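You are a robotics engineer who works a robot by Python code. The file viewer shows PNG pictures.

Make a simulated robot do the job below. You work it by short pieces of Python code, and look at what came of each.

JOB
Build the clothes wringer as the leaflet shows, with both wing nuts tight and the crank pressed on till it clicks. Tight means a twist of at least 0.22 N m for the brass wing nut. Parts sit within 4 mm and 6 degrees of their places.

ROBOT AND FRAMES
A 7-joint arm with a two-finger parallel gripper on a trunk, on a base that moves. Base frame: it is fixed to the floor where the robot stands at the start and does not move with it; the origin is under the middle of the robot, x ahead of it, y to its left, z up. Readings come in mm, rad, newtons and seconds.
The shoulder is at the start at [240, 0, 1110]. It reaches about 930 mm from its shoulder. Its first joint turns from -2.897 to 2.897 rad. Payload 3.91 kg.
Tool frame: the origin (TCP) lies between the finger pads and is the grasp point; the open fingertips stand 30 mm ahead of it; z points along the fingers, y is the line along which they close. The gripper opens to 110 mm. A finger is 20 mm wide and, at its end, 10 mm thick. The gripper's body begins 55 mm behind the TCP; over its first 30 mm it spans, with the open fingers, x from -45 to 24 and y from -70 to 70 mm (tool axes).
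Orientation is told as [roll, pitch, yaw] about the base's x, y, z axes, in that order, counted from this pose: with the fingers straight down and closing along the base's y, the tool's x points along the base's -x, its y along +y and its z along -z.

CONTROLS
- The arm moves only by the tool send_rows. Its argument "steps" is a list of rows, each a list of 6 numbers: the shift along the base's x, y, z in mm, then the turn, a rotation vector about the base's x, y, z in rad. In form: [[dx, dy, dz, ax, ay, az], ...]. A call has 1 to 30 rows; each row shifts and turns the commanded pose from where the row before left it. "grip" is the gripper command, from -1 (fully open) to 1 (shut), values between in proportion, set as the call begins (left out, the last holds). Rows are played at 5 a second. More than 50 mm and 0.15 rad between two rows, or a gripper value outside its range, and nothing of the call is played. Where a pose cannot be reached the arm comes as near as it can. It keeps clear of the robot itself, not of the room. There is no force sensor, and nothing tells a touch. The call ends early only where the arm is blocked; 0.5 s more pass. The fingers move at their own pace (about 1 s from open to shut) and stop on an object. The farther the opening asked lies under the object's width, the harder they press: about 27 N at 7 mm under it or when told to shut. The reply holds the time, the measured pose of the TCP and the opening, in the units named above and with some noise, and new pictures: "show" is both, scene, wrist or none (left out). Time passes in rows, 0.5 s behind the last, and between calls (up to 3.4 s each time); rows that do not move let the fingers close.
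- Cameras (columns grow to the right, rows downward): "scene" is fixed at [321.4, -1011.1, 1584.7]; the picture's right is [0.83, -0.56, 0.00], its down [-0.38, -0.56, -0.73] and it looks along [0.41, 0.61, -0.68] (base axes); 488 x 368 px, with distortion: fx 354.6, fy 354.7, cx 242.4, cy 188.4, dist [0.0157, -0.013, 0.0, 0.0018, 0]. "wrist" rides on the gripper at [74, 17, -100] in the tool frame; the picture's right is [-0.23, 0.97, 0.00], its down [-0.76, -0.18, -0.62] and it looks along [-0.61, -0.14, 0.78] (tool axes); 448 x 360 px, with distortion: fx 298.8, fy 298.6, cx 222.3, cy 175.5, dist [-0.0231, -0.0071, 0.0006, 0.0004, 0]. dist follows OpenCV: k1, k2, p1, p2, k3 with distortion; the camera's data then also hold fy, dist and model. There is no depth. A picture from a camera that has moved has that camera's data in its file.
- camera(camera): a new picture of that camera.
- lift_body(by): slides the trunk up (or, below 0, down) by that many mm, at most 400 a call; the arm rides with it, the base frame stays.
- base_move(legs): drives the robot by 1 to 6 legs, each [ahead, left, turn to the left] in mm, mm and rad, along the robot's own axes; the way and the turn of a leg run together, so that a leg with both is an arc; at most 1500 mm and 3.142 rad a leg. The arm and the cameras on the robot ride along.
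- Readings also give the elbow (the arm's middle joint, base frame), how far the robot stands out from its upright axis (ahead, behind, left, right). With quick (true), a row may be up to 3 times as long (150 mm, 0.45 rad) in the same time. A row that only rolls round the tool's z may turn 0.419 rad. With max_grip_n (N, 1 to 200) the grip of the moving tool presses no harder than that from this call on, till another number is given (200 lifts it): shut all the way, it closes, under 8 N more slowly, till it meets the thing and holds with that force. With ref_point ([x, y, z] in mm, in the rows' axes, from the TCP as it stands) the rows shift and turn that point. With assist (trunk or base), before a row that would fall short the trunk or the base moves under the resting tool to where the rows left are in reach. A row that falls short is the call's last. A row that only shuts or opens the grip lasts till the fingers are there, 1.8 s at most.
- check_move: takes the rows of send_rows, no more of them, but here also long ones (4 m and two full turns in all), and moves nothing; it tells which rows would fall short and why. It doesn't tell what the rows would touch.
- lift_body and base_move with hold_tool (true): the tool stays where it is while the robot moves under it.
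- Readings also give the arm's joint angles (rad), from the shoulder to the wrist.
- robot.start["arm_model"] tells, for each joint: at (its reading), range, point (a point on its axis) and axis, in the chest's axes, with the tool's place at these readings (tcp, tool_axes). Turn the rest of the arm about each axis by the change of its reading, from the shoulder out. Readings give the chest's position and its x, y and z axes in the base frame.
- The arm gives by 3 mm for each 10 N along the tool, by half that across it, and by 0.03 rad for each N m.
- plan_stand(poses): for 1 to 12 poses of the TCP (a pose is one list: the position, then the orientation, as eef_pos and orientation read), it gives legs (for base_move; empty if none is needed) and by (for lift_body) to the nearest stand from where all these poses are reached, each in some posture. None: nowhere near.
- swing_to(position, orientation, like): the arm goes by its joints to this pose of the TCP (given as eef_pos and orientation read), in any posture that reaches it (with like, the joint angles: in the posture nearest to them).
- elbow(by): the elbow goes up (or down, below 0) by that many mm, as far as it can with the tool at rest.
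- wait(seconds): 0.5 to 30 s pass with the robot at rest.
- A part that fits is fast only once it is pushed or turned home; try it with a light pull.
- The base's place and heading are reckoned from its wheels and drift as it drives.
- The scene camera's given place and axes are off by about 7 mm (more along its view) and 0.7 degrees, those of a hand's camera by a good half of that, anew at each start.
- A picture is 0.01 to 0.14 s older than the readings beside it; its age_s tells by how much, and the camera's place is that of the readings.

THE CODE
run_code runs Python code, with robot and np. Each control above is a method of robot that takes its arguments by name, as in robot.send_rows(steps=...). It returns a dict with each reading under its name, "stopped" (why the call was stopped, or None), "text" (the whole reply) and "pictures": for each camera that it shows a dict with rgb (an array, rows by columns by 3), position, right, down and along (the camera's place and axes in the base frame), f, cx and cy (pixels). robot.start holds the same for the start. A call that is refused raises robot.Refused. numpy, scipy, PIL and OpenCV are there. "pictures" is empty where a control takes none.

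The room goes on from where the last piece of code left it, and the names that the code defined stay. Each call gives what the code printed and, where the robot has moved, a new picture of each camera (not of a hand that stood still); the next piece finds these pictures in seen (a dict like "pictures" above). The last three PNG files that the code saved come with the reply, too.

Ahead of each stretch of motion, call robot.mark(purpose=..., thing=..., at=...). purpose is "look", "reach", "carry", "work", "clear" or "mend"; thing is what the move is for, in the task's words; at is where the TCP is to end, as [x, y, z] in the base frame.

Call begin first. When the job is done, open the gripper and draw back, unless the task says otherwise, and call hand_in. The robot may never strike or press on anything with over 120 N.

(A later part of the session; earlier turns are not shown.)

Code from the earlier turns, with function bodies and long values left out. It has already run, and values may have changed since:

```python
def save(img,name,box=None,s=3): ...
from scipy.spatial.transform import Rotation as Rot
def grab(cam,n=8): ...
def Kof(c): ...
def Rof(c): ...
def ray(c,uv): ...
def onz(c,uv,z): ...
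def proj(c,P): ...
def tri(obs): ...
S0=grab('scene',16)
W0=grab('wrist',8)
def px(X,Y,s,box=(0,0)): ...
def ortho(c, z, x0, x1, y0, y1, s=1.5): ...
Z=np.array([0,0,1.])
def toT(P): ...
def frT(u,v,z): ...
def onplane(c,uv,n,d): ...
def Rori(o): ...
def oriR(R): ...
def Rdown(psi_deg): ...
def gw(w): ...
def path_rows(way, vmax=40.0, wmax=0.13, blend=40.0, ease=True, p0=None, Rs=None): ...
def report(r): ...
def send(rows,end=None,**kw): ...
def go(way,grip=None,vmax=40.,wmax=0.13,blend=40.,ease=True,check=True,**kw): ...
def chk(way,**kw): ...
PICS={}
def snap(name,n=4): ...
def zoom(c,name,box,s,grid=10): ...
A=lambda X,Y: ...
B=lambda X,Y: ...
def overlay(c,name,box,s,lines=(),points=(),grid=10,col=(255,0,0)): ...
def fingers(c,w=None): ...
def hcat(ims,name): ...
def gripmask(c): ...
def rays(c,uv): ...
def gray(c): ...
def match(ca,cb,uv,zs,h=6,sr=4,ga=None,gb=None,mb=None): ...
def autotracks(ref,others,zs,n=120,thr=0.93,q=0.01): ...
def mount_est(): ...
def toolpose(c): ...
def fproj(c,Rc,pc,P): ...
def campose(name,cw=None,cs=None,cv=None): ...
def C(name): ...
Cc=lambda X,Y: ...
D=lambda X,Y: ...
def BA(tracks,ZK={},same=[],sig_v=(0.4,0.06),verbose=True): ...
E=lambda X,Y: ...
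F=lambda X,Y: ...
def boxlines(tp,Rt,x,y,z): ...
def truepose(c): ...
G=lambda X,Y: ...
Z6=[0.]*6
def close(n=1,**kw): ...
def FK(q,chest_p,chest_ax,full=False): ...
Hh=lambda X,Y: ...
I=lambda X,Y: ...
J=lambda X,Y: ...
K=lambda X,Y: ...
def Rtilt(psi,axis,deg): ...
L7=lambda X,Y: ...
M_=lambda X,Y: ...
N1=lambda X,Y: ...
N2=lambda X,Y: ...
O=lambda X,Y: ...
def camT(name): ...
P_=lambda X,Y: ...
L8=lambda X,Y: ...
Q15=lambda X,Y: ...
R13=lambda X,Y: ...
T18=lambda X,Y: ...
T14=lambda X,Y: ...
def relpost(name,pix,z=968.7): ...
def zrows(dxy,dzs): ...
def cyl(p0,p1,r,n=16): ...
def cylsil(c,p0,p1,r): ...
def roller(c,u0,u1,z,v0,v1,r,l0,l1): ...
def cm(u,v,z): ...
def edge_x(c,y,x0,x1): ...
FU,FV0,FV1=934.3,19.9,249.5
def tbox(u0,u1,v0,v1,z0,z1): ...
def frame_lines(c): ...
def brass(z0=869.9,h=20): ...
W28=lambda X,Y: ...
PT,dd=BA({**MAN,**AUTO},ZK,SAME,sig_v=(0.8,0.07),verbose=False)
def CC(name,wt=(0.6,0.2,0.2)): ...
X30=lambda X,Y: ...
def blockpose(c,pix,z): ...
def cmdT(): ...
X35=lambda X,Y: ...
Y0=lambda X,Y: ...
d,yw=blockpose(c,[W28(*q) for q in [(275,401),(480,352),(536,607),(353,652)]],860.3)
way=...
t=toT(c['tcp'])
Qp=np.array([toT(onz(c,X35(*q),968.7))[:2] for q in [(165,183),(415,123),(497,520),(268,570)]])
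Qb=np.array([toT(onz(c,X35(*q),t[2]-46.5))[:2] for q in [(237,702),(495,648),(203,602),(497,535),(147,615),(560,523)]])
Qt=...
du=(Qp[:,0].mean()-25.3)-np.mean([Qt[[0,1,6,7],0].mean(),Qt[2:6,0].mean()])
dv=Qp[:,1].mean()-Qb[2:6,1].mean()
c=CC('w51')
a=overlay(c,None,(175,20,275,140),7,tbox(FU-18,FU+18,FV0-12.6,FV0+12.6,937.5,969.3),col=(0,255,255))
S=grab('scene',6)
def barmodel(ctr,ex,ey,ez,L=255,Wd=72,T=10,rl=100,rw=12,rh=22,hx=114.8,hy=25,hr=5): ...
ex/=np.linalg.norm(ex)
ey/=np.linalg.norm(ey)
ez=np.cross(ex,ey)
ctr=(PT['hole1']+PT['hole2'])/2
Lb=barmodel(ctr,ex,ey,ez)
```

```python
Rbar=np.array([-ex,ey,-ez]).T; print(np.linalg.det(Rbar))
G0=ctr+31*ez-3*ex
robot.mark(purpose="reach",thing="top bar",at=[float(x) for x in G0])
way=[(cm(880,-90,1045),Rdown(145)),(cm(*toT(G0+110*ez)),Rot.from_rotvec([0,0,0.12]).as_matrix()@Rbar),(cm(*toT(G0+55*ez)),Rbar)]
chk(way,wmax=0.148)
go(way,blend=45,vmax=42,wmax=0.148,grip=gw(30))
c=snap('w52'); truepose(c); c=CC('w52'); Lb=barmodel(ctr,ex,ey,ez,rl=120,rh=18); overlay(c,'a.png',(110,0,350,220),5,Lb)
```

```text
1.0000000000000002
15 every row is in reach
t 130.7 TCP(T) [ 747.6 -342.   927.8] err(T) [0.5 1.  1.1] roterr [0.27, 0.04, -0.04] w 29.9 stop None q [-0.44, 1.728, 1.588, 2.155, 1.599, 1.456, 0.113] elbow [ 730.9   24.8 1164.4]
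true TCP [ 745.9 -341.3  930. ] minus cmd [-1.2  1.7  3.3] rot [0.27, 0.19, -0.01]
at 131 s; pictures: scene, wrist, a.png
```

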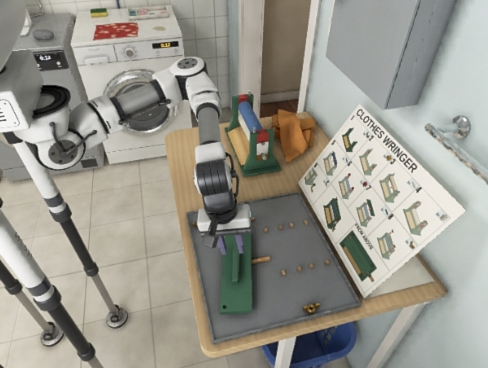

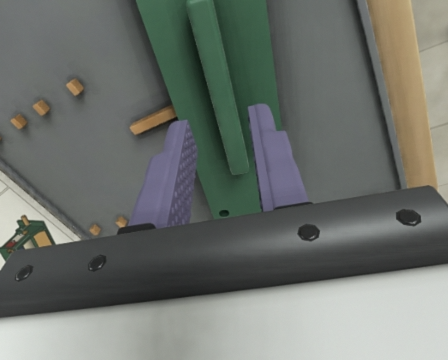

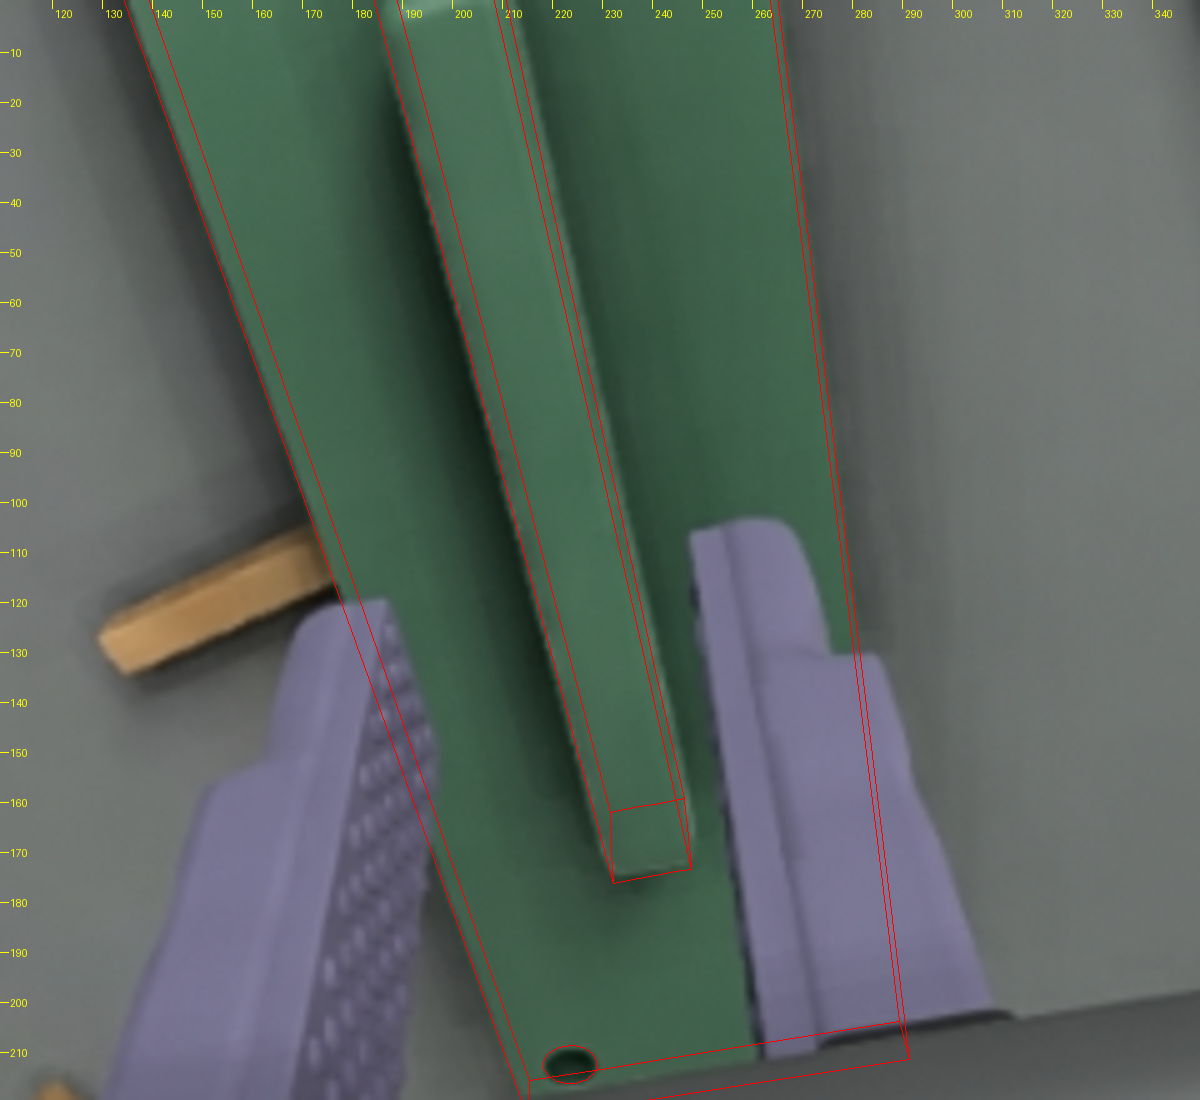

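```python
go([(cm(*toT(G0)),None)],vmax=20)
close(1)
c=snap('w53',4); truepose(c); c=CC('w53'); overlay(c,'a.png',(80,0,360,220),4,Lb)
print('bar in tool', c['Rt'].T@(ctr-c['tcp']))
```

```text
t 131.9 TCP(T) [ 752.6 -343.9  874.1] err(T) [-2.4  1.2  1.8] roterr [0.12, 0.14, 0.18] w 29.9 stop None q [-0.421, 1.663, 1.71, 2.131, 1.716, 1.389, 0.106] elbow [ 739.    21.8 1135.7]
t 132.7 TCP(T) [ 752.6 -344.   874.2] err(T) [-2.4  1.1  1.9] roterr [0.09, 0.03, 0.18] w 13.7 stop None q [-0.421, 1.663, 1.71, 2.133, 1.717, 1.389, 0.105] elbow [ 738.9   22.7 1134.9]
true TCP [ 753.1 -342.9  875.4] minus cmd [-1.9  2.2  3. ] rot [0.3, -0.02, 0.17]
bar in tool [-2.6 -0.6 31.4]
at 133 s; pictures: scene, wrist, a.png
```

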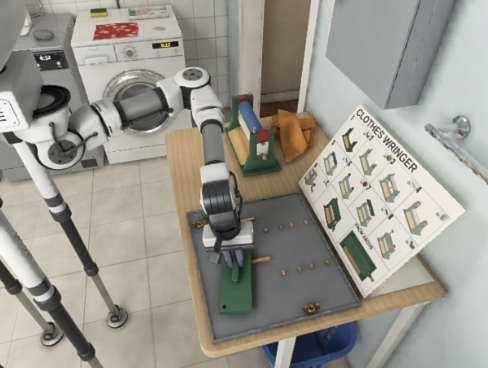

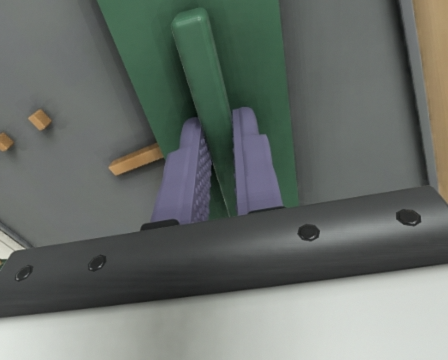

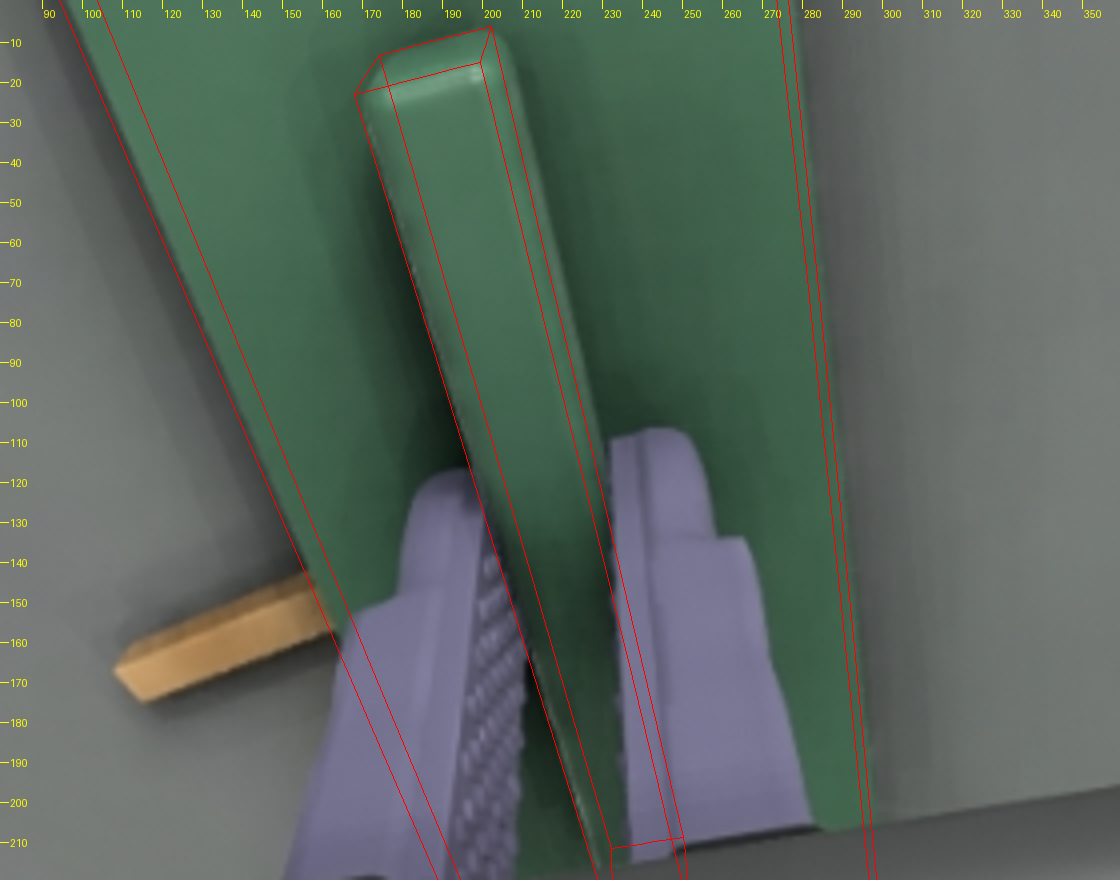

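```python
robot.mark(purpose="carry",thing="top bar",at=[float(x) for x in frT(934.2,131.7,1010)])
t=cmdT()
go([((t[0]-2,t[1],t[2]+28),None)],vmax=14)
c=snap('w54',2); 
def bar_in_tool(c,p=(-3.0,0,31.4),rv=(0,0,0)):
    Rb_=c['Rt']@Rot.from_rotvec(np.radians(rv)).as_matrix()
    return barmodel(c['tcp']+c['Rt']@np.array(p),-Rb_[:,0],Rb_[:,1],-Rb_[:,2],rl=120,rh=18,rw=14)
c=CC('w54'); overlay(c,'a.png',(80,0,360,220),4,bar_in_tool(c))
```

```text
t 134.0 TCP(T) [ 753.2 -343.4  901.7] err(T) [0.2 1.8 1.4] roterr [0.15, 0.25, 0.18] w 13.7 stop None q [-0.428, 1.7, 1.651, 2.138, 1.653, 1.421, 0.113] elbow [ 734.4   20.3 1153.6]
at 134 s; pictures: scene, wrist, a.png
```

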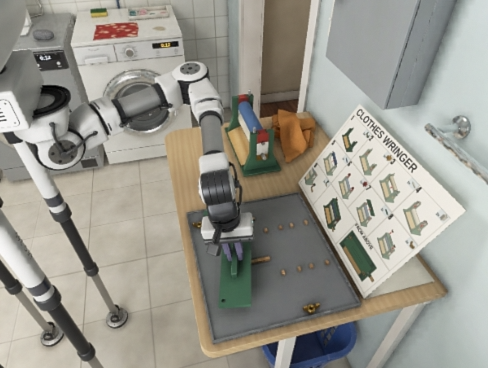

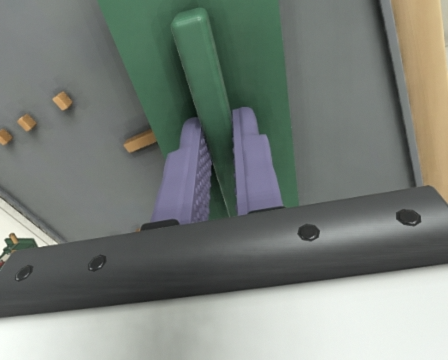

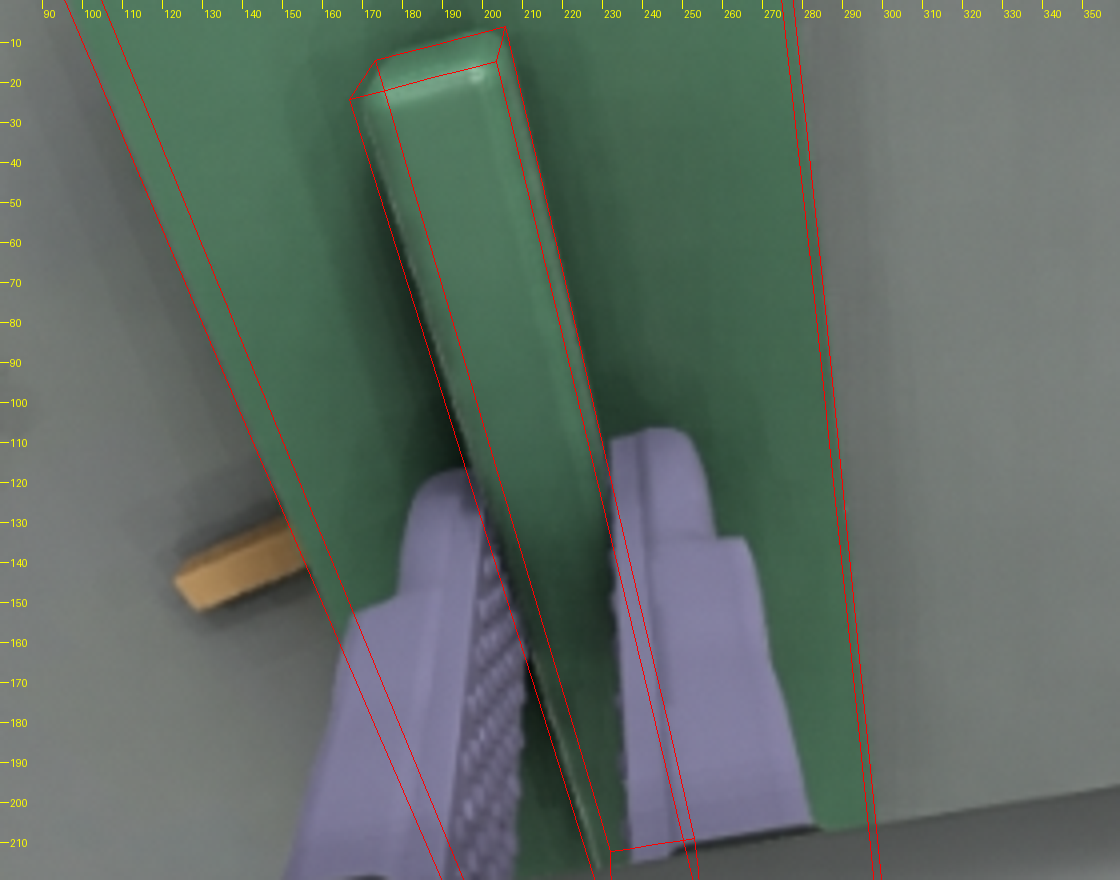

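```python
t=cmdT()
way=[((t[0]+5,t[1]+15,985),None),((865,-150,1066),Rdown(86)),((935.2,130.5,1064),Rdown(89.9)),((935.2,130.5,1033.5),None)]
go(way,blend=45,vmax=34)
c=snap('w55',4); truepose(c); c=CC('w55'); 
S=grab('scene',8);S.pop('all');PICS['s55']=S
Lh=bar_in_tool(c)
overlay(c,'a.png',(0,0,448,240),3,Lh+frame_lines(c))
s=C('s55'); hcat([zoom(s,None,(225,65,290,150),10),overlay(s,None,(225,65,290,150),10,Lh+frame_lines(s))],'b.png')
```

```text
t 138.6 TCP(T) [ 933.9  132.7 1034.6] err(T) [-1.3  2.2  1.1] roterr [-0.17, 0.29, 0.2] w 13.7 stop None q [-1.112, 1.749, 1.445, 1.395, 1.414, 1.726, 1.257] elbow [ 585.6  208.2 1179.4]
true TCP [ 935.   132.4 1034.2] minus cmd [-0.2  1.9  0.7] rot [-0.09, 0.26, 0.07]
at 139 s; pictures: scene, wrist, a.png, b.png
```

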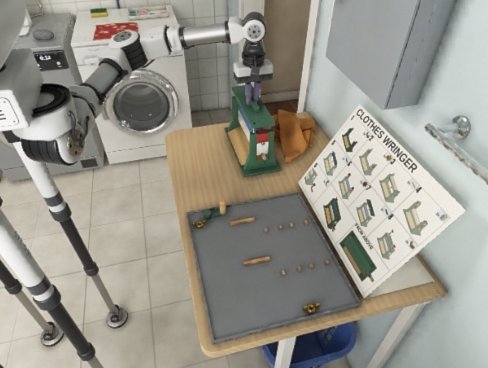

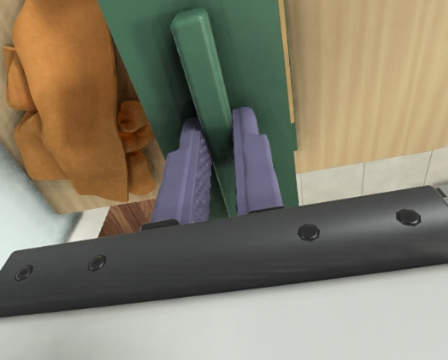

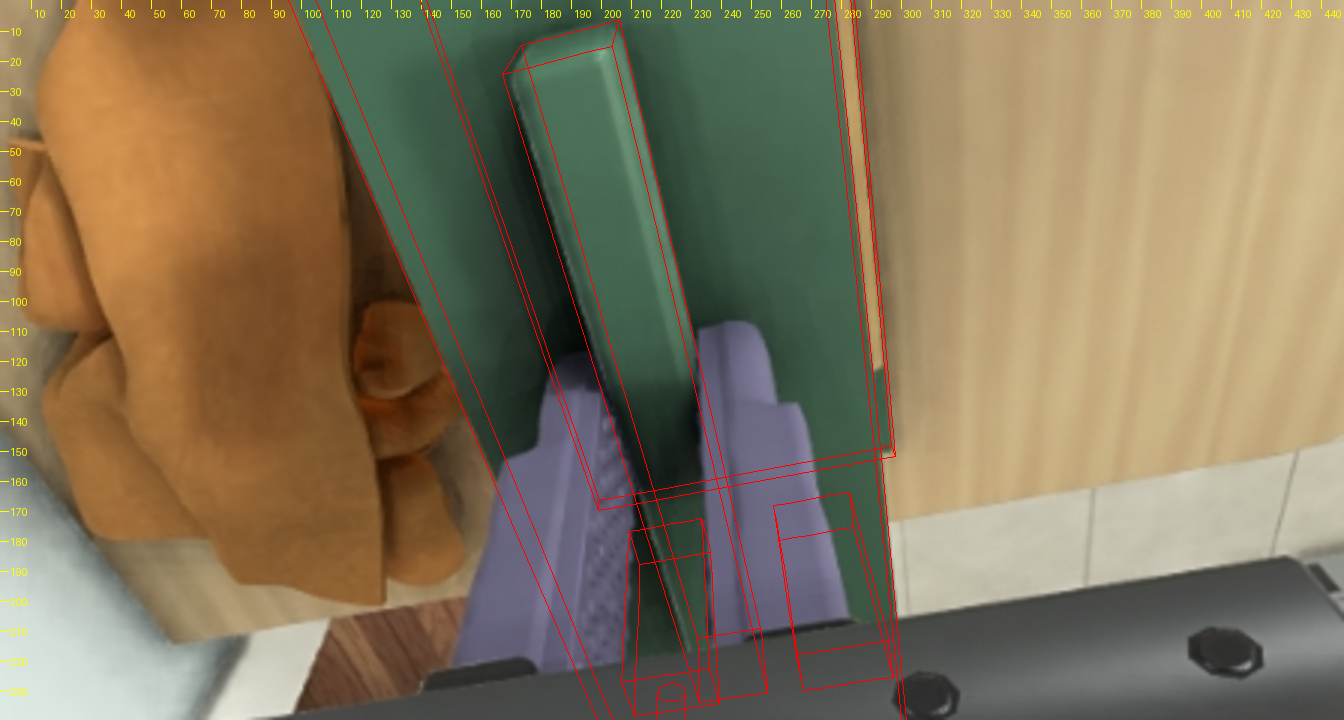

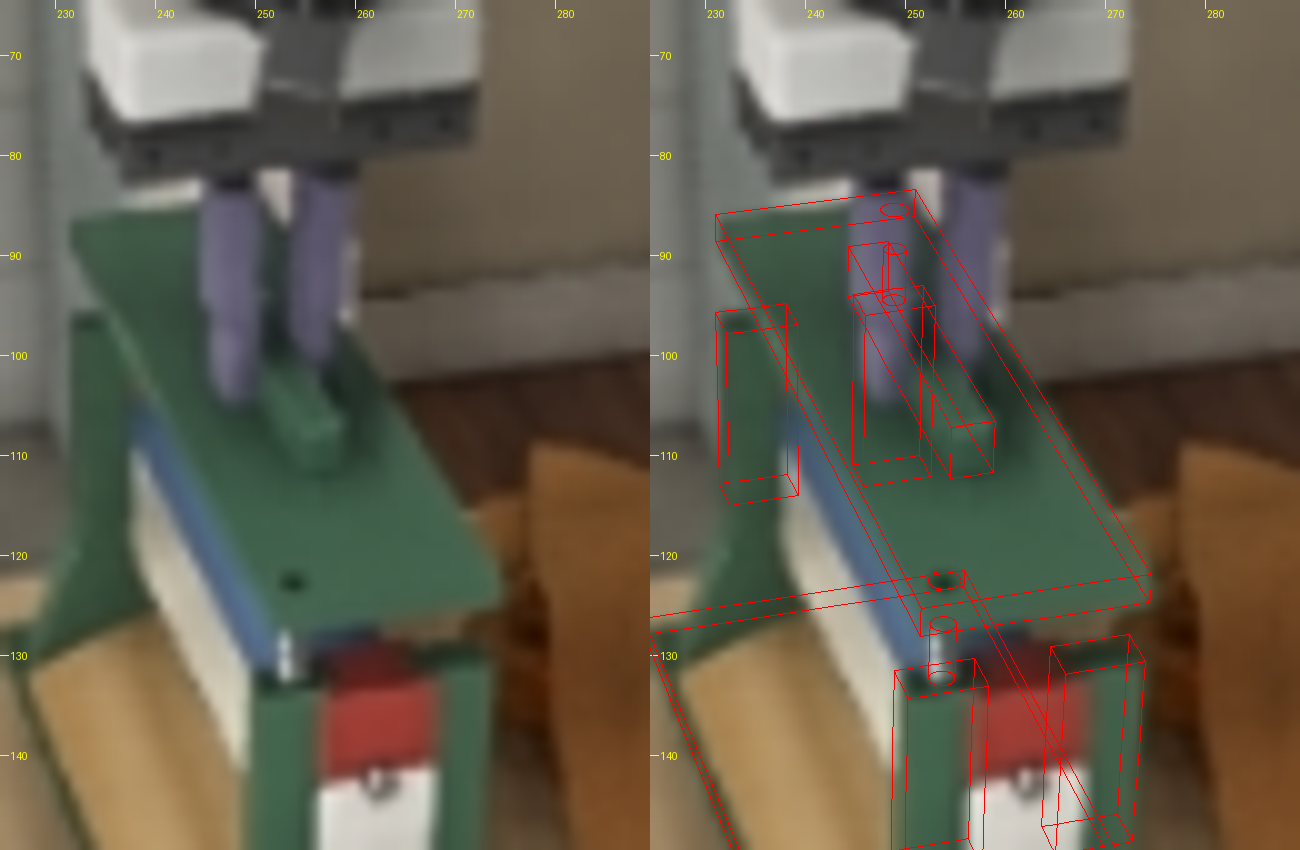

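```python
send(zrows((-0.1,-0.3),[-4,-3,-3]))
c=snap('w56',3); truepose(c); c=CC('w56')
S=grab('scene',8);S.pop('all');PICS['s56']=S
Lh=bar_in_tool(c)
hcat([zoom(PICS['w55'],None,(150,0,230,60),8),zoom(c,None,(150,0,230,60),8)],'a.png')
s=C('s56'); hcat([zoom(s,None,(225,65,290,150),10),overlay(s,None,(225,65,290,150),10,Lh)],'b.png')
```

```text
t 139.5 TCP(T) [ 933.6  132.4 1024.7] err(T) [-1.5  2.2  1.2] roterr [-0.06, 0.29, 0.2] w 13.7 stop None q [-1.117, 1.737, 1.454, 1.407, 1.422, 1.714, 1.251] elbow [ 586.6  210.7 1177.1]
true TCP [ 934.2  131.7 1024.6] minus cmd [-0.9  1.5  1.1] rot [-0.02, 0.1, 0.1]
at 139 s; pictures: scene, wrist, a.png, b.png
```

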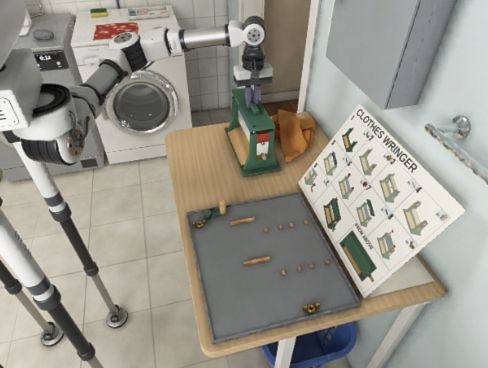

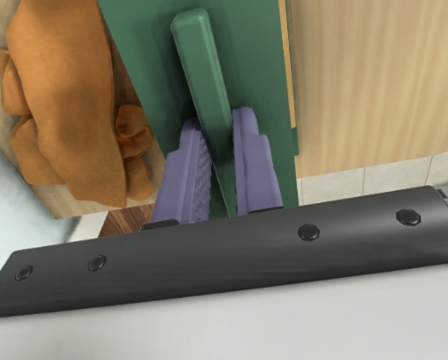

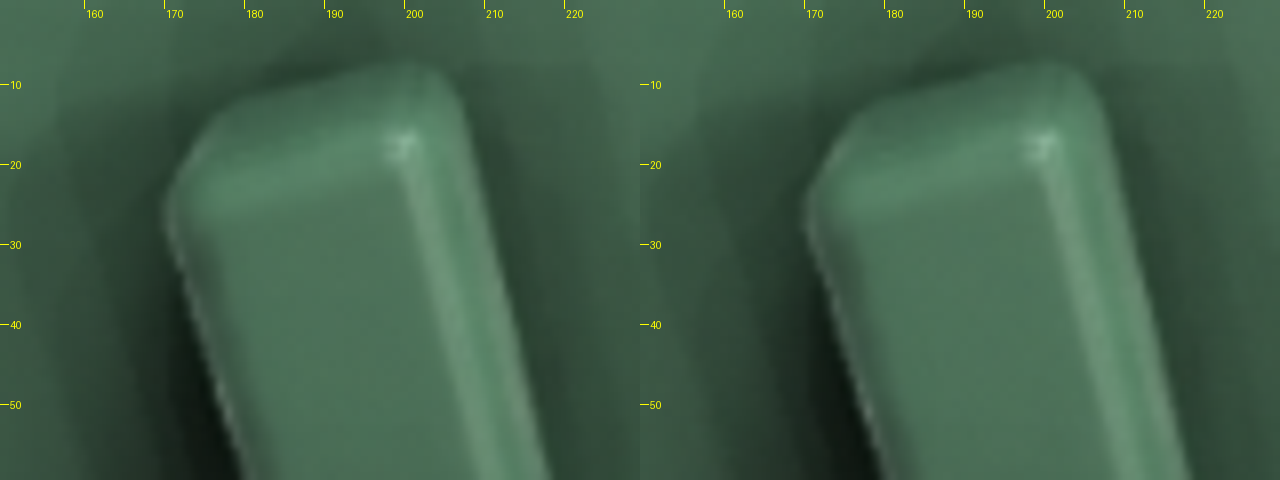

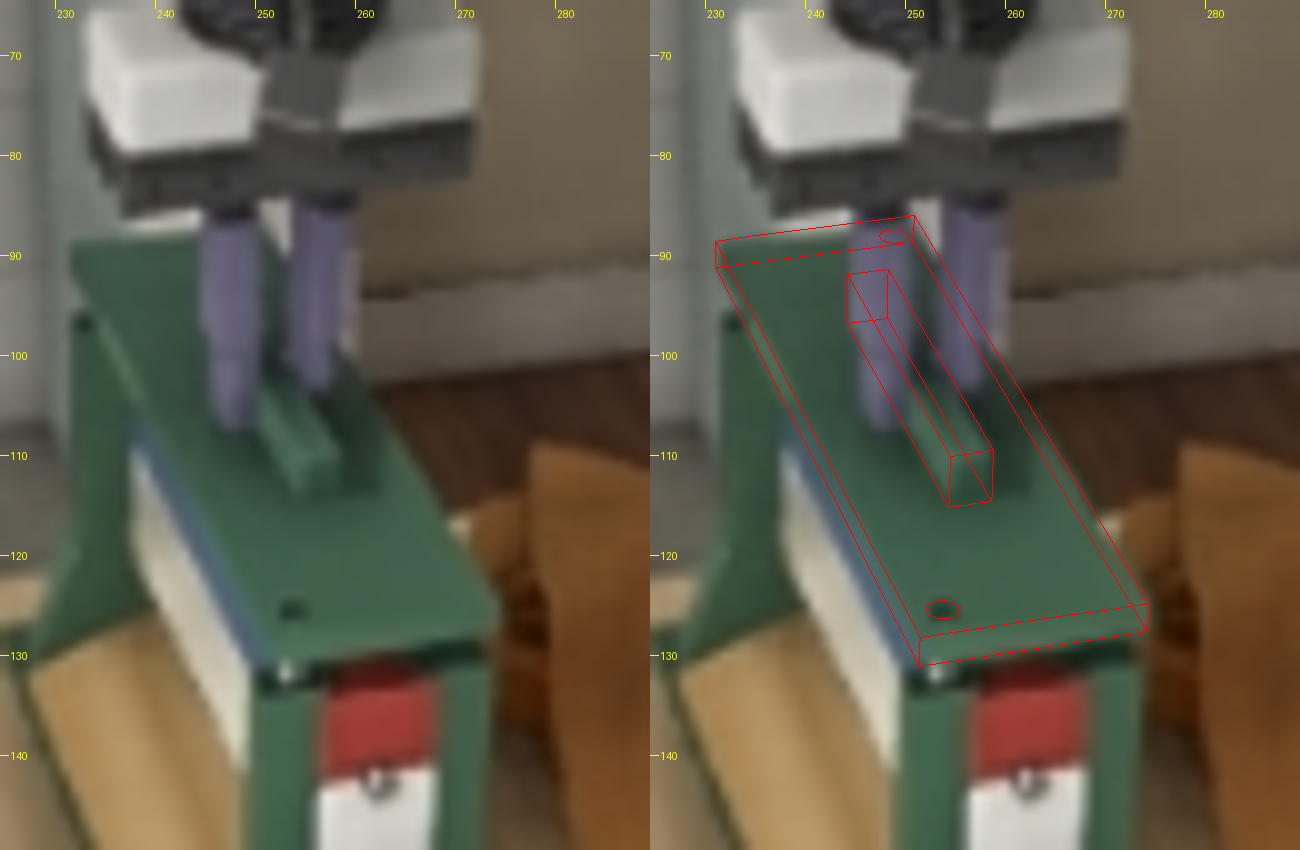

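```python
send(zrows((0,0),[-5,-6,-4]))
c=snap('w57',3); truepose(c); c=CC('w57')
S=grab('scene',8);S.pop('all');PICS['s57']=S
Lh=bar_in_tool(c)
s=C('s57'); hcat([zoom(s,None,(225,65,290,150),10),overlay(s,None,(225,65,290,150),10,Lh)],'b.png')
hcat([zoom(PICS['w33'],None,(355,85,435,145),10),zoom(PICS['w47'],None,(170,110,220,160),10)],'a.png')
hcat([zoom(W0,None,(205,170,250,220),12),zoom(S0,None,(186,194,230,234),14)],'c.png')
```

```text
t 140.4 TCP(T) [ 933.5  131.3 1011.3] err(T) [-1.6  1.1  2.8] roterr [0.11, 0.06, -0.03] w 13.7 stop None q [-1.121, 1.721, 1.47, 1.421, 1.438, 1.693, 1.248] elbow [ 583.7  212.1 1166.2]
true TCP [ 935.1  131.8 1012.8] minus cmd [-0.   1.6  4.3] rot [0.15, 0.1, 0.09]
at 140 s; pictures: scene, wrist, b.png, a.png, c.png
```

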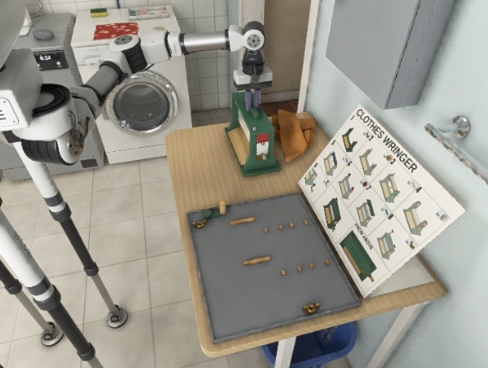

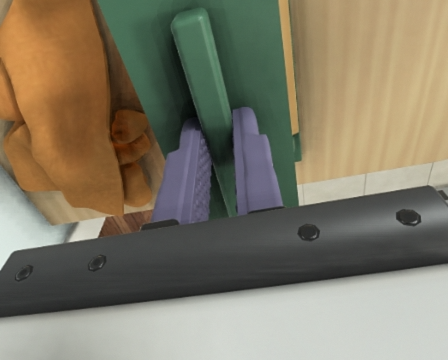

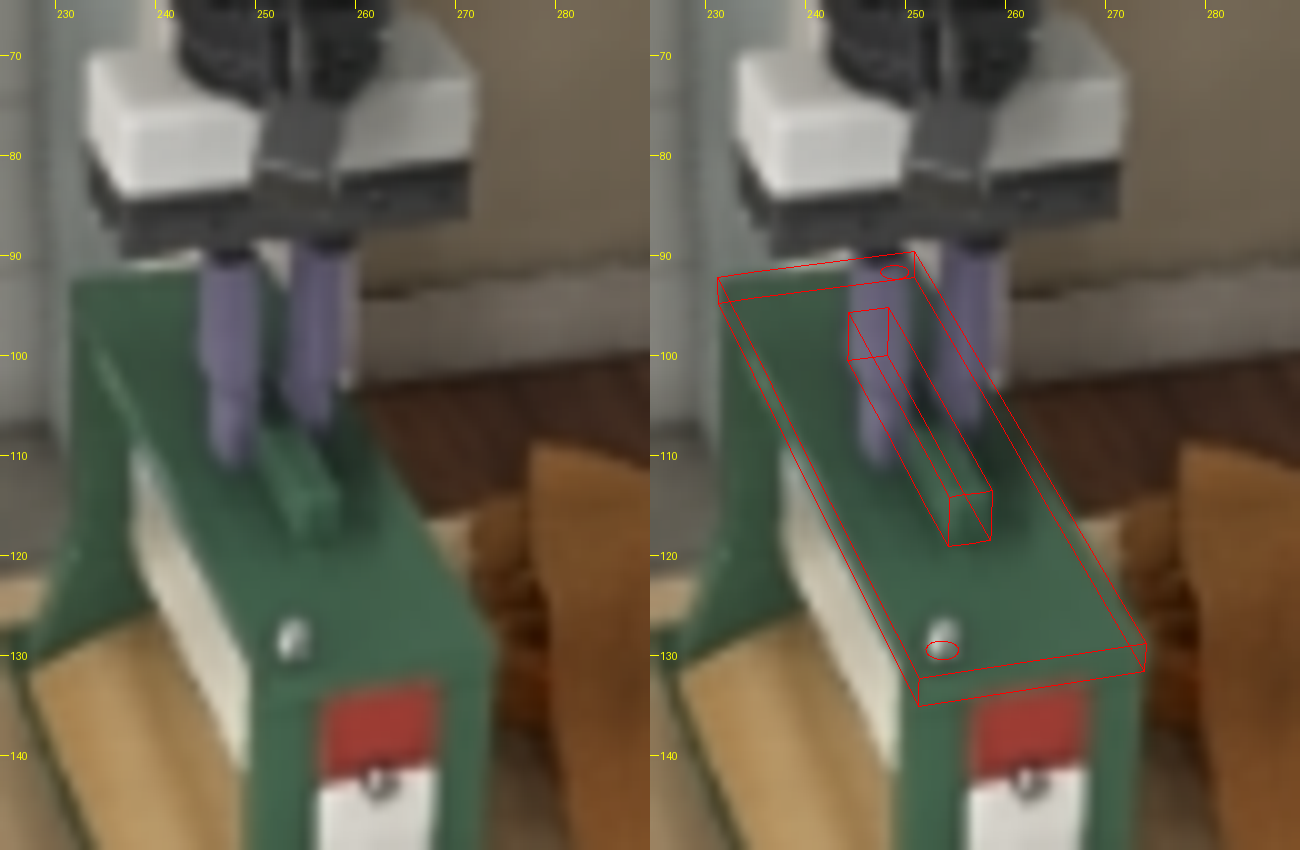

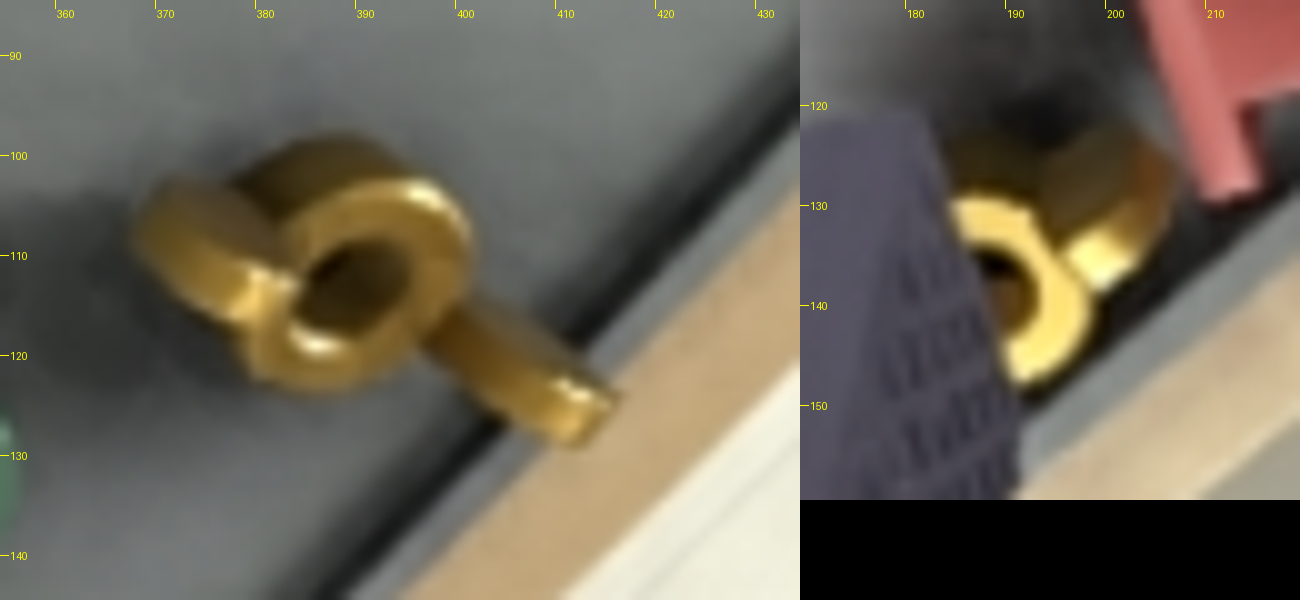

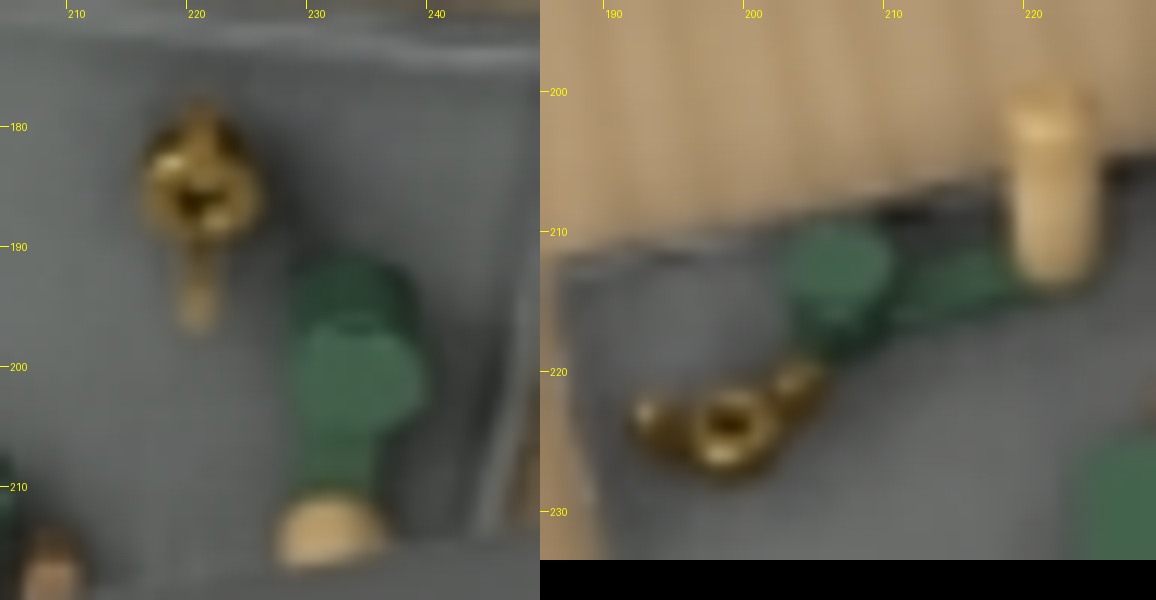

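```python
c=CC('w33'); Y33=lambda X,Y:px(X,Y,10,(355,85))
print([toT(onz(c,Y33(*q),z))[:2] for q,z in [((355,285),838.5),((255,295),847),((580,405),847)]])
n2=toT(onz(c,Y33(355,285),838.5))
robot.mark(purpose="clear",thing="top bar",at=[float(x) for x in frT(934,131,1055)])
send([[0,0,2,0,0,0]],grip=gw(32))
robot.mark(purpose="reach",thing="wing nut",at=[float(x) for x in frT(n2[0],n2[1],860)])
t=cmdT()
way=[((t[0],t[1],1075),None),(cm(800,-30,1040),Rdown(135)),(cm(n2[0],n2[1],960),Rdown(177)),(cm(n2[0],n2[1],905),Rdown(180))]
chk(way,wmax=0.148)
go(way,blend=32,vmax=42,wmax=0.148)
c=snap('w58'); truepose(c); zoom(c,'a.png',(160,0,290,130),8)
S=grab('scene',6);S.pop('all');PICS['s58']=S; zoom(S,'b.png',(218,80,290,180),10)
```

```text
[array([ 694.4, -186.2]), array([ 707.1, -184. ]), array([ 678. , -187.7])]
t 141.1 TCP(T) [ 934.4  132.8 1012.9] err(T) [-0.7  2.6  2.4] roterr [0.11, -0.06, -0.03] w 31.5 stop None q [-1.121, 1.721, 1.47, 1.419, 1.438, 1.695, 1.25] elbow [ 584.   211.8 1168.2]
15 every row is in reach
t 144.5 TCP(T) [ 694.  -185.2  904.5] err(T) [-1.3  1.6  1.1] roterr [-0.0, -0.0, 0.39] w 31.5 stop None q [-0.911, 1.82, 1.672, 2.443, 1.485, 1.316, -1.522] elbow [ 636.4  162.6 1197. ]
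true TCP [ 694.  -184.7  906.6] minus cmd [-1.3  2.1  3.2] rot [-0.1, 0.01, 0.23]
at 145 s; pictures: scene, wrist, a.png, b.png
```

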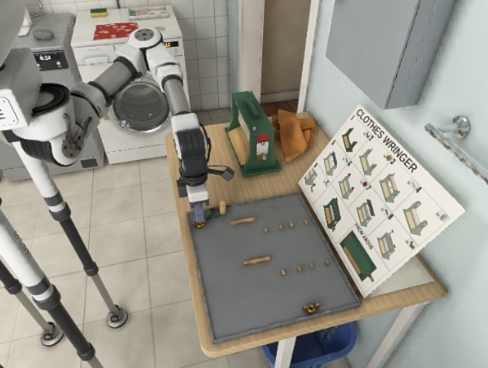

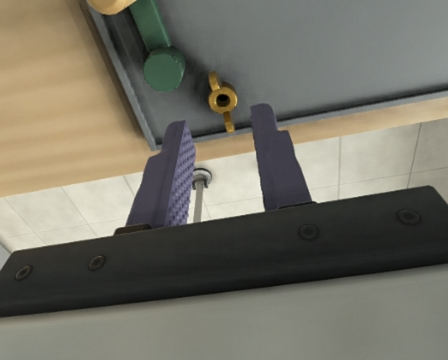

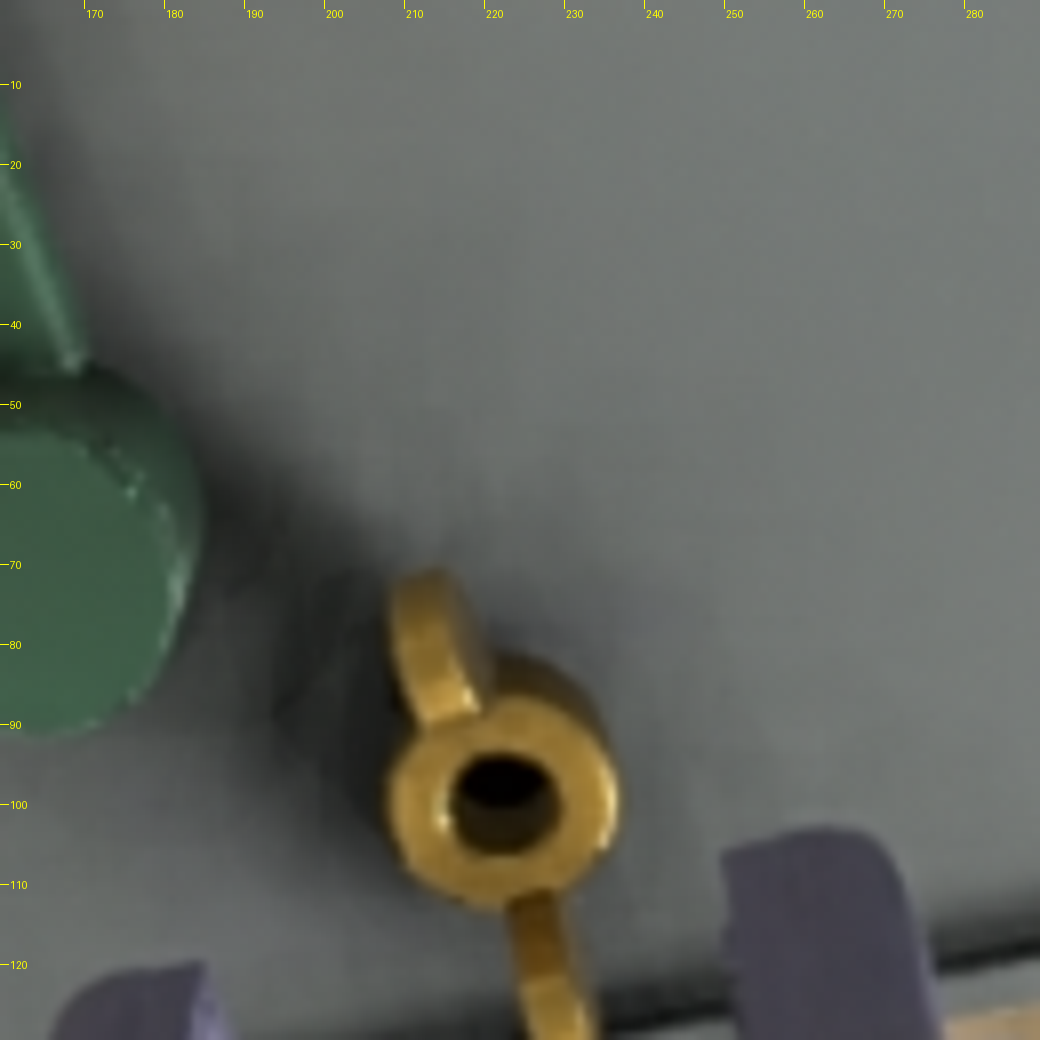

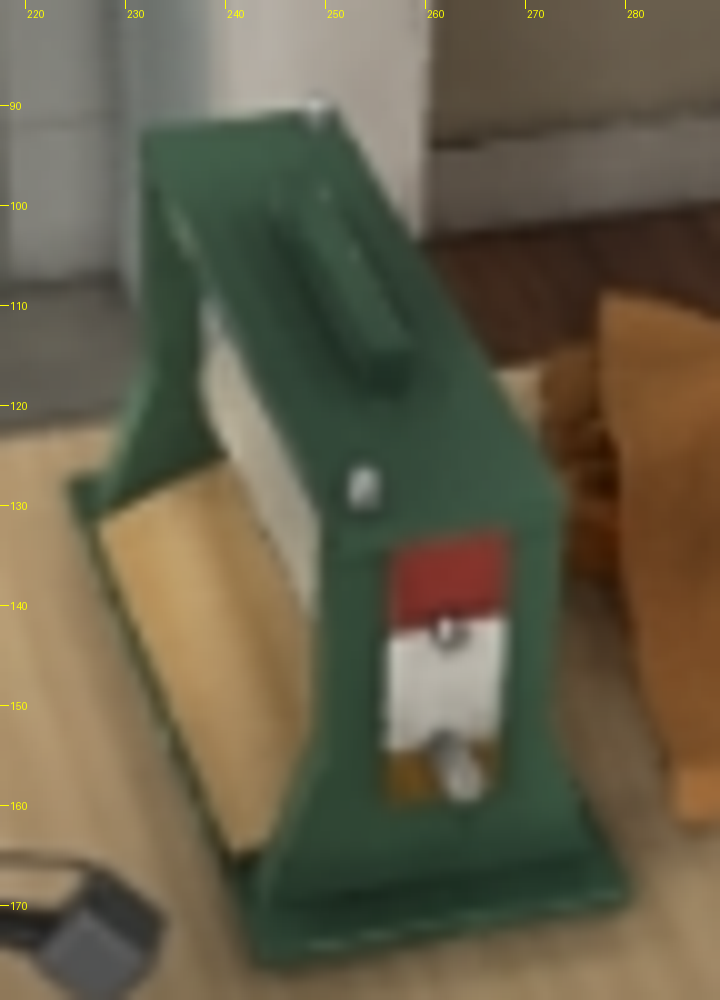

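```python
Z58=lambda X,Y:px(X,Y,8,(160,0)); c=CC('w58'); c33=CC('w33'); s0=C('S0')
P,e=tri([(c,Z58(504,803)),(c33,Y33(355,285))]); print('hub top',toT(P),e)
P,e=tri([(c,Z58(504,803)),(c33,Y33(355,285)),(s0,px(730-540,424,14,(186,194)))]); print('hub top',toT(P),e)
def circ(ctr,r,n=24,ax=None):
    return cyl(ctr,ctr+(Z if ax is None else ax),r,n)[0]
def nutlines(c,p,yaw,hh=10,R=9,rw=20.5,hw=18):
    b=p-hh*Z; L=cylsil(c,b,p,R)+[circ(p,4.2),circ(b,4.2)]; a=frT(np.cos(np.radians(yaw)),np.sin(np.radians(yaw)),0); n=np.cross(Z,a)
    for s in(-1,1):
        for t in(-2.2,2.2): L.append([b+s*a*r_+z*Z+t*n for r_,z in [(R,1),(R,hh),(13,hw),(rw,hw),(rw,9),(R,1)]])
    return L
P=tri([(c,Z58(504,803)),(c33,Y33(355,285))])[0]
hcat([overlay(c,None,(195,60,255,140),10,nutlines(c,P,6)),overlay(c33,None,(355,85,435,145),10,nutlines(c33,P,6))],'a.png')
hcat([zoom(c,None,(80,0,200,105),6),zoom(c33,None,(265,85,365,160),7)],'b.png')
hcat([zoom(PICS['w35'],None,(370,125,430,200),7),zoom(PICS['w51'],None,(370,125,430,200),7),zoom(PICS['w36'],None,(375,135,435,200),7)],'c.png')
```

```text
hub top [ 693.5 -186.2  837.5] [array([-0.4, -0. ]), array([ 0.3, -0.2])]
hub top [ 693.3 -186.   837.6] [array([-0.6,  0.4]), array([0.4, 0.1]), array([0.1, 0.1])]
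at 145 s; pictures: a.png, b.png, c.png
```

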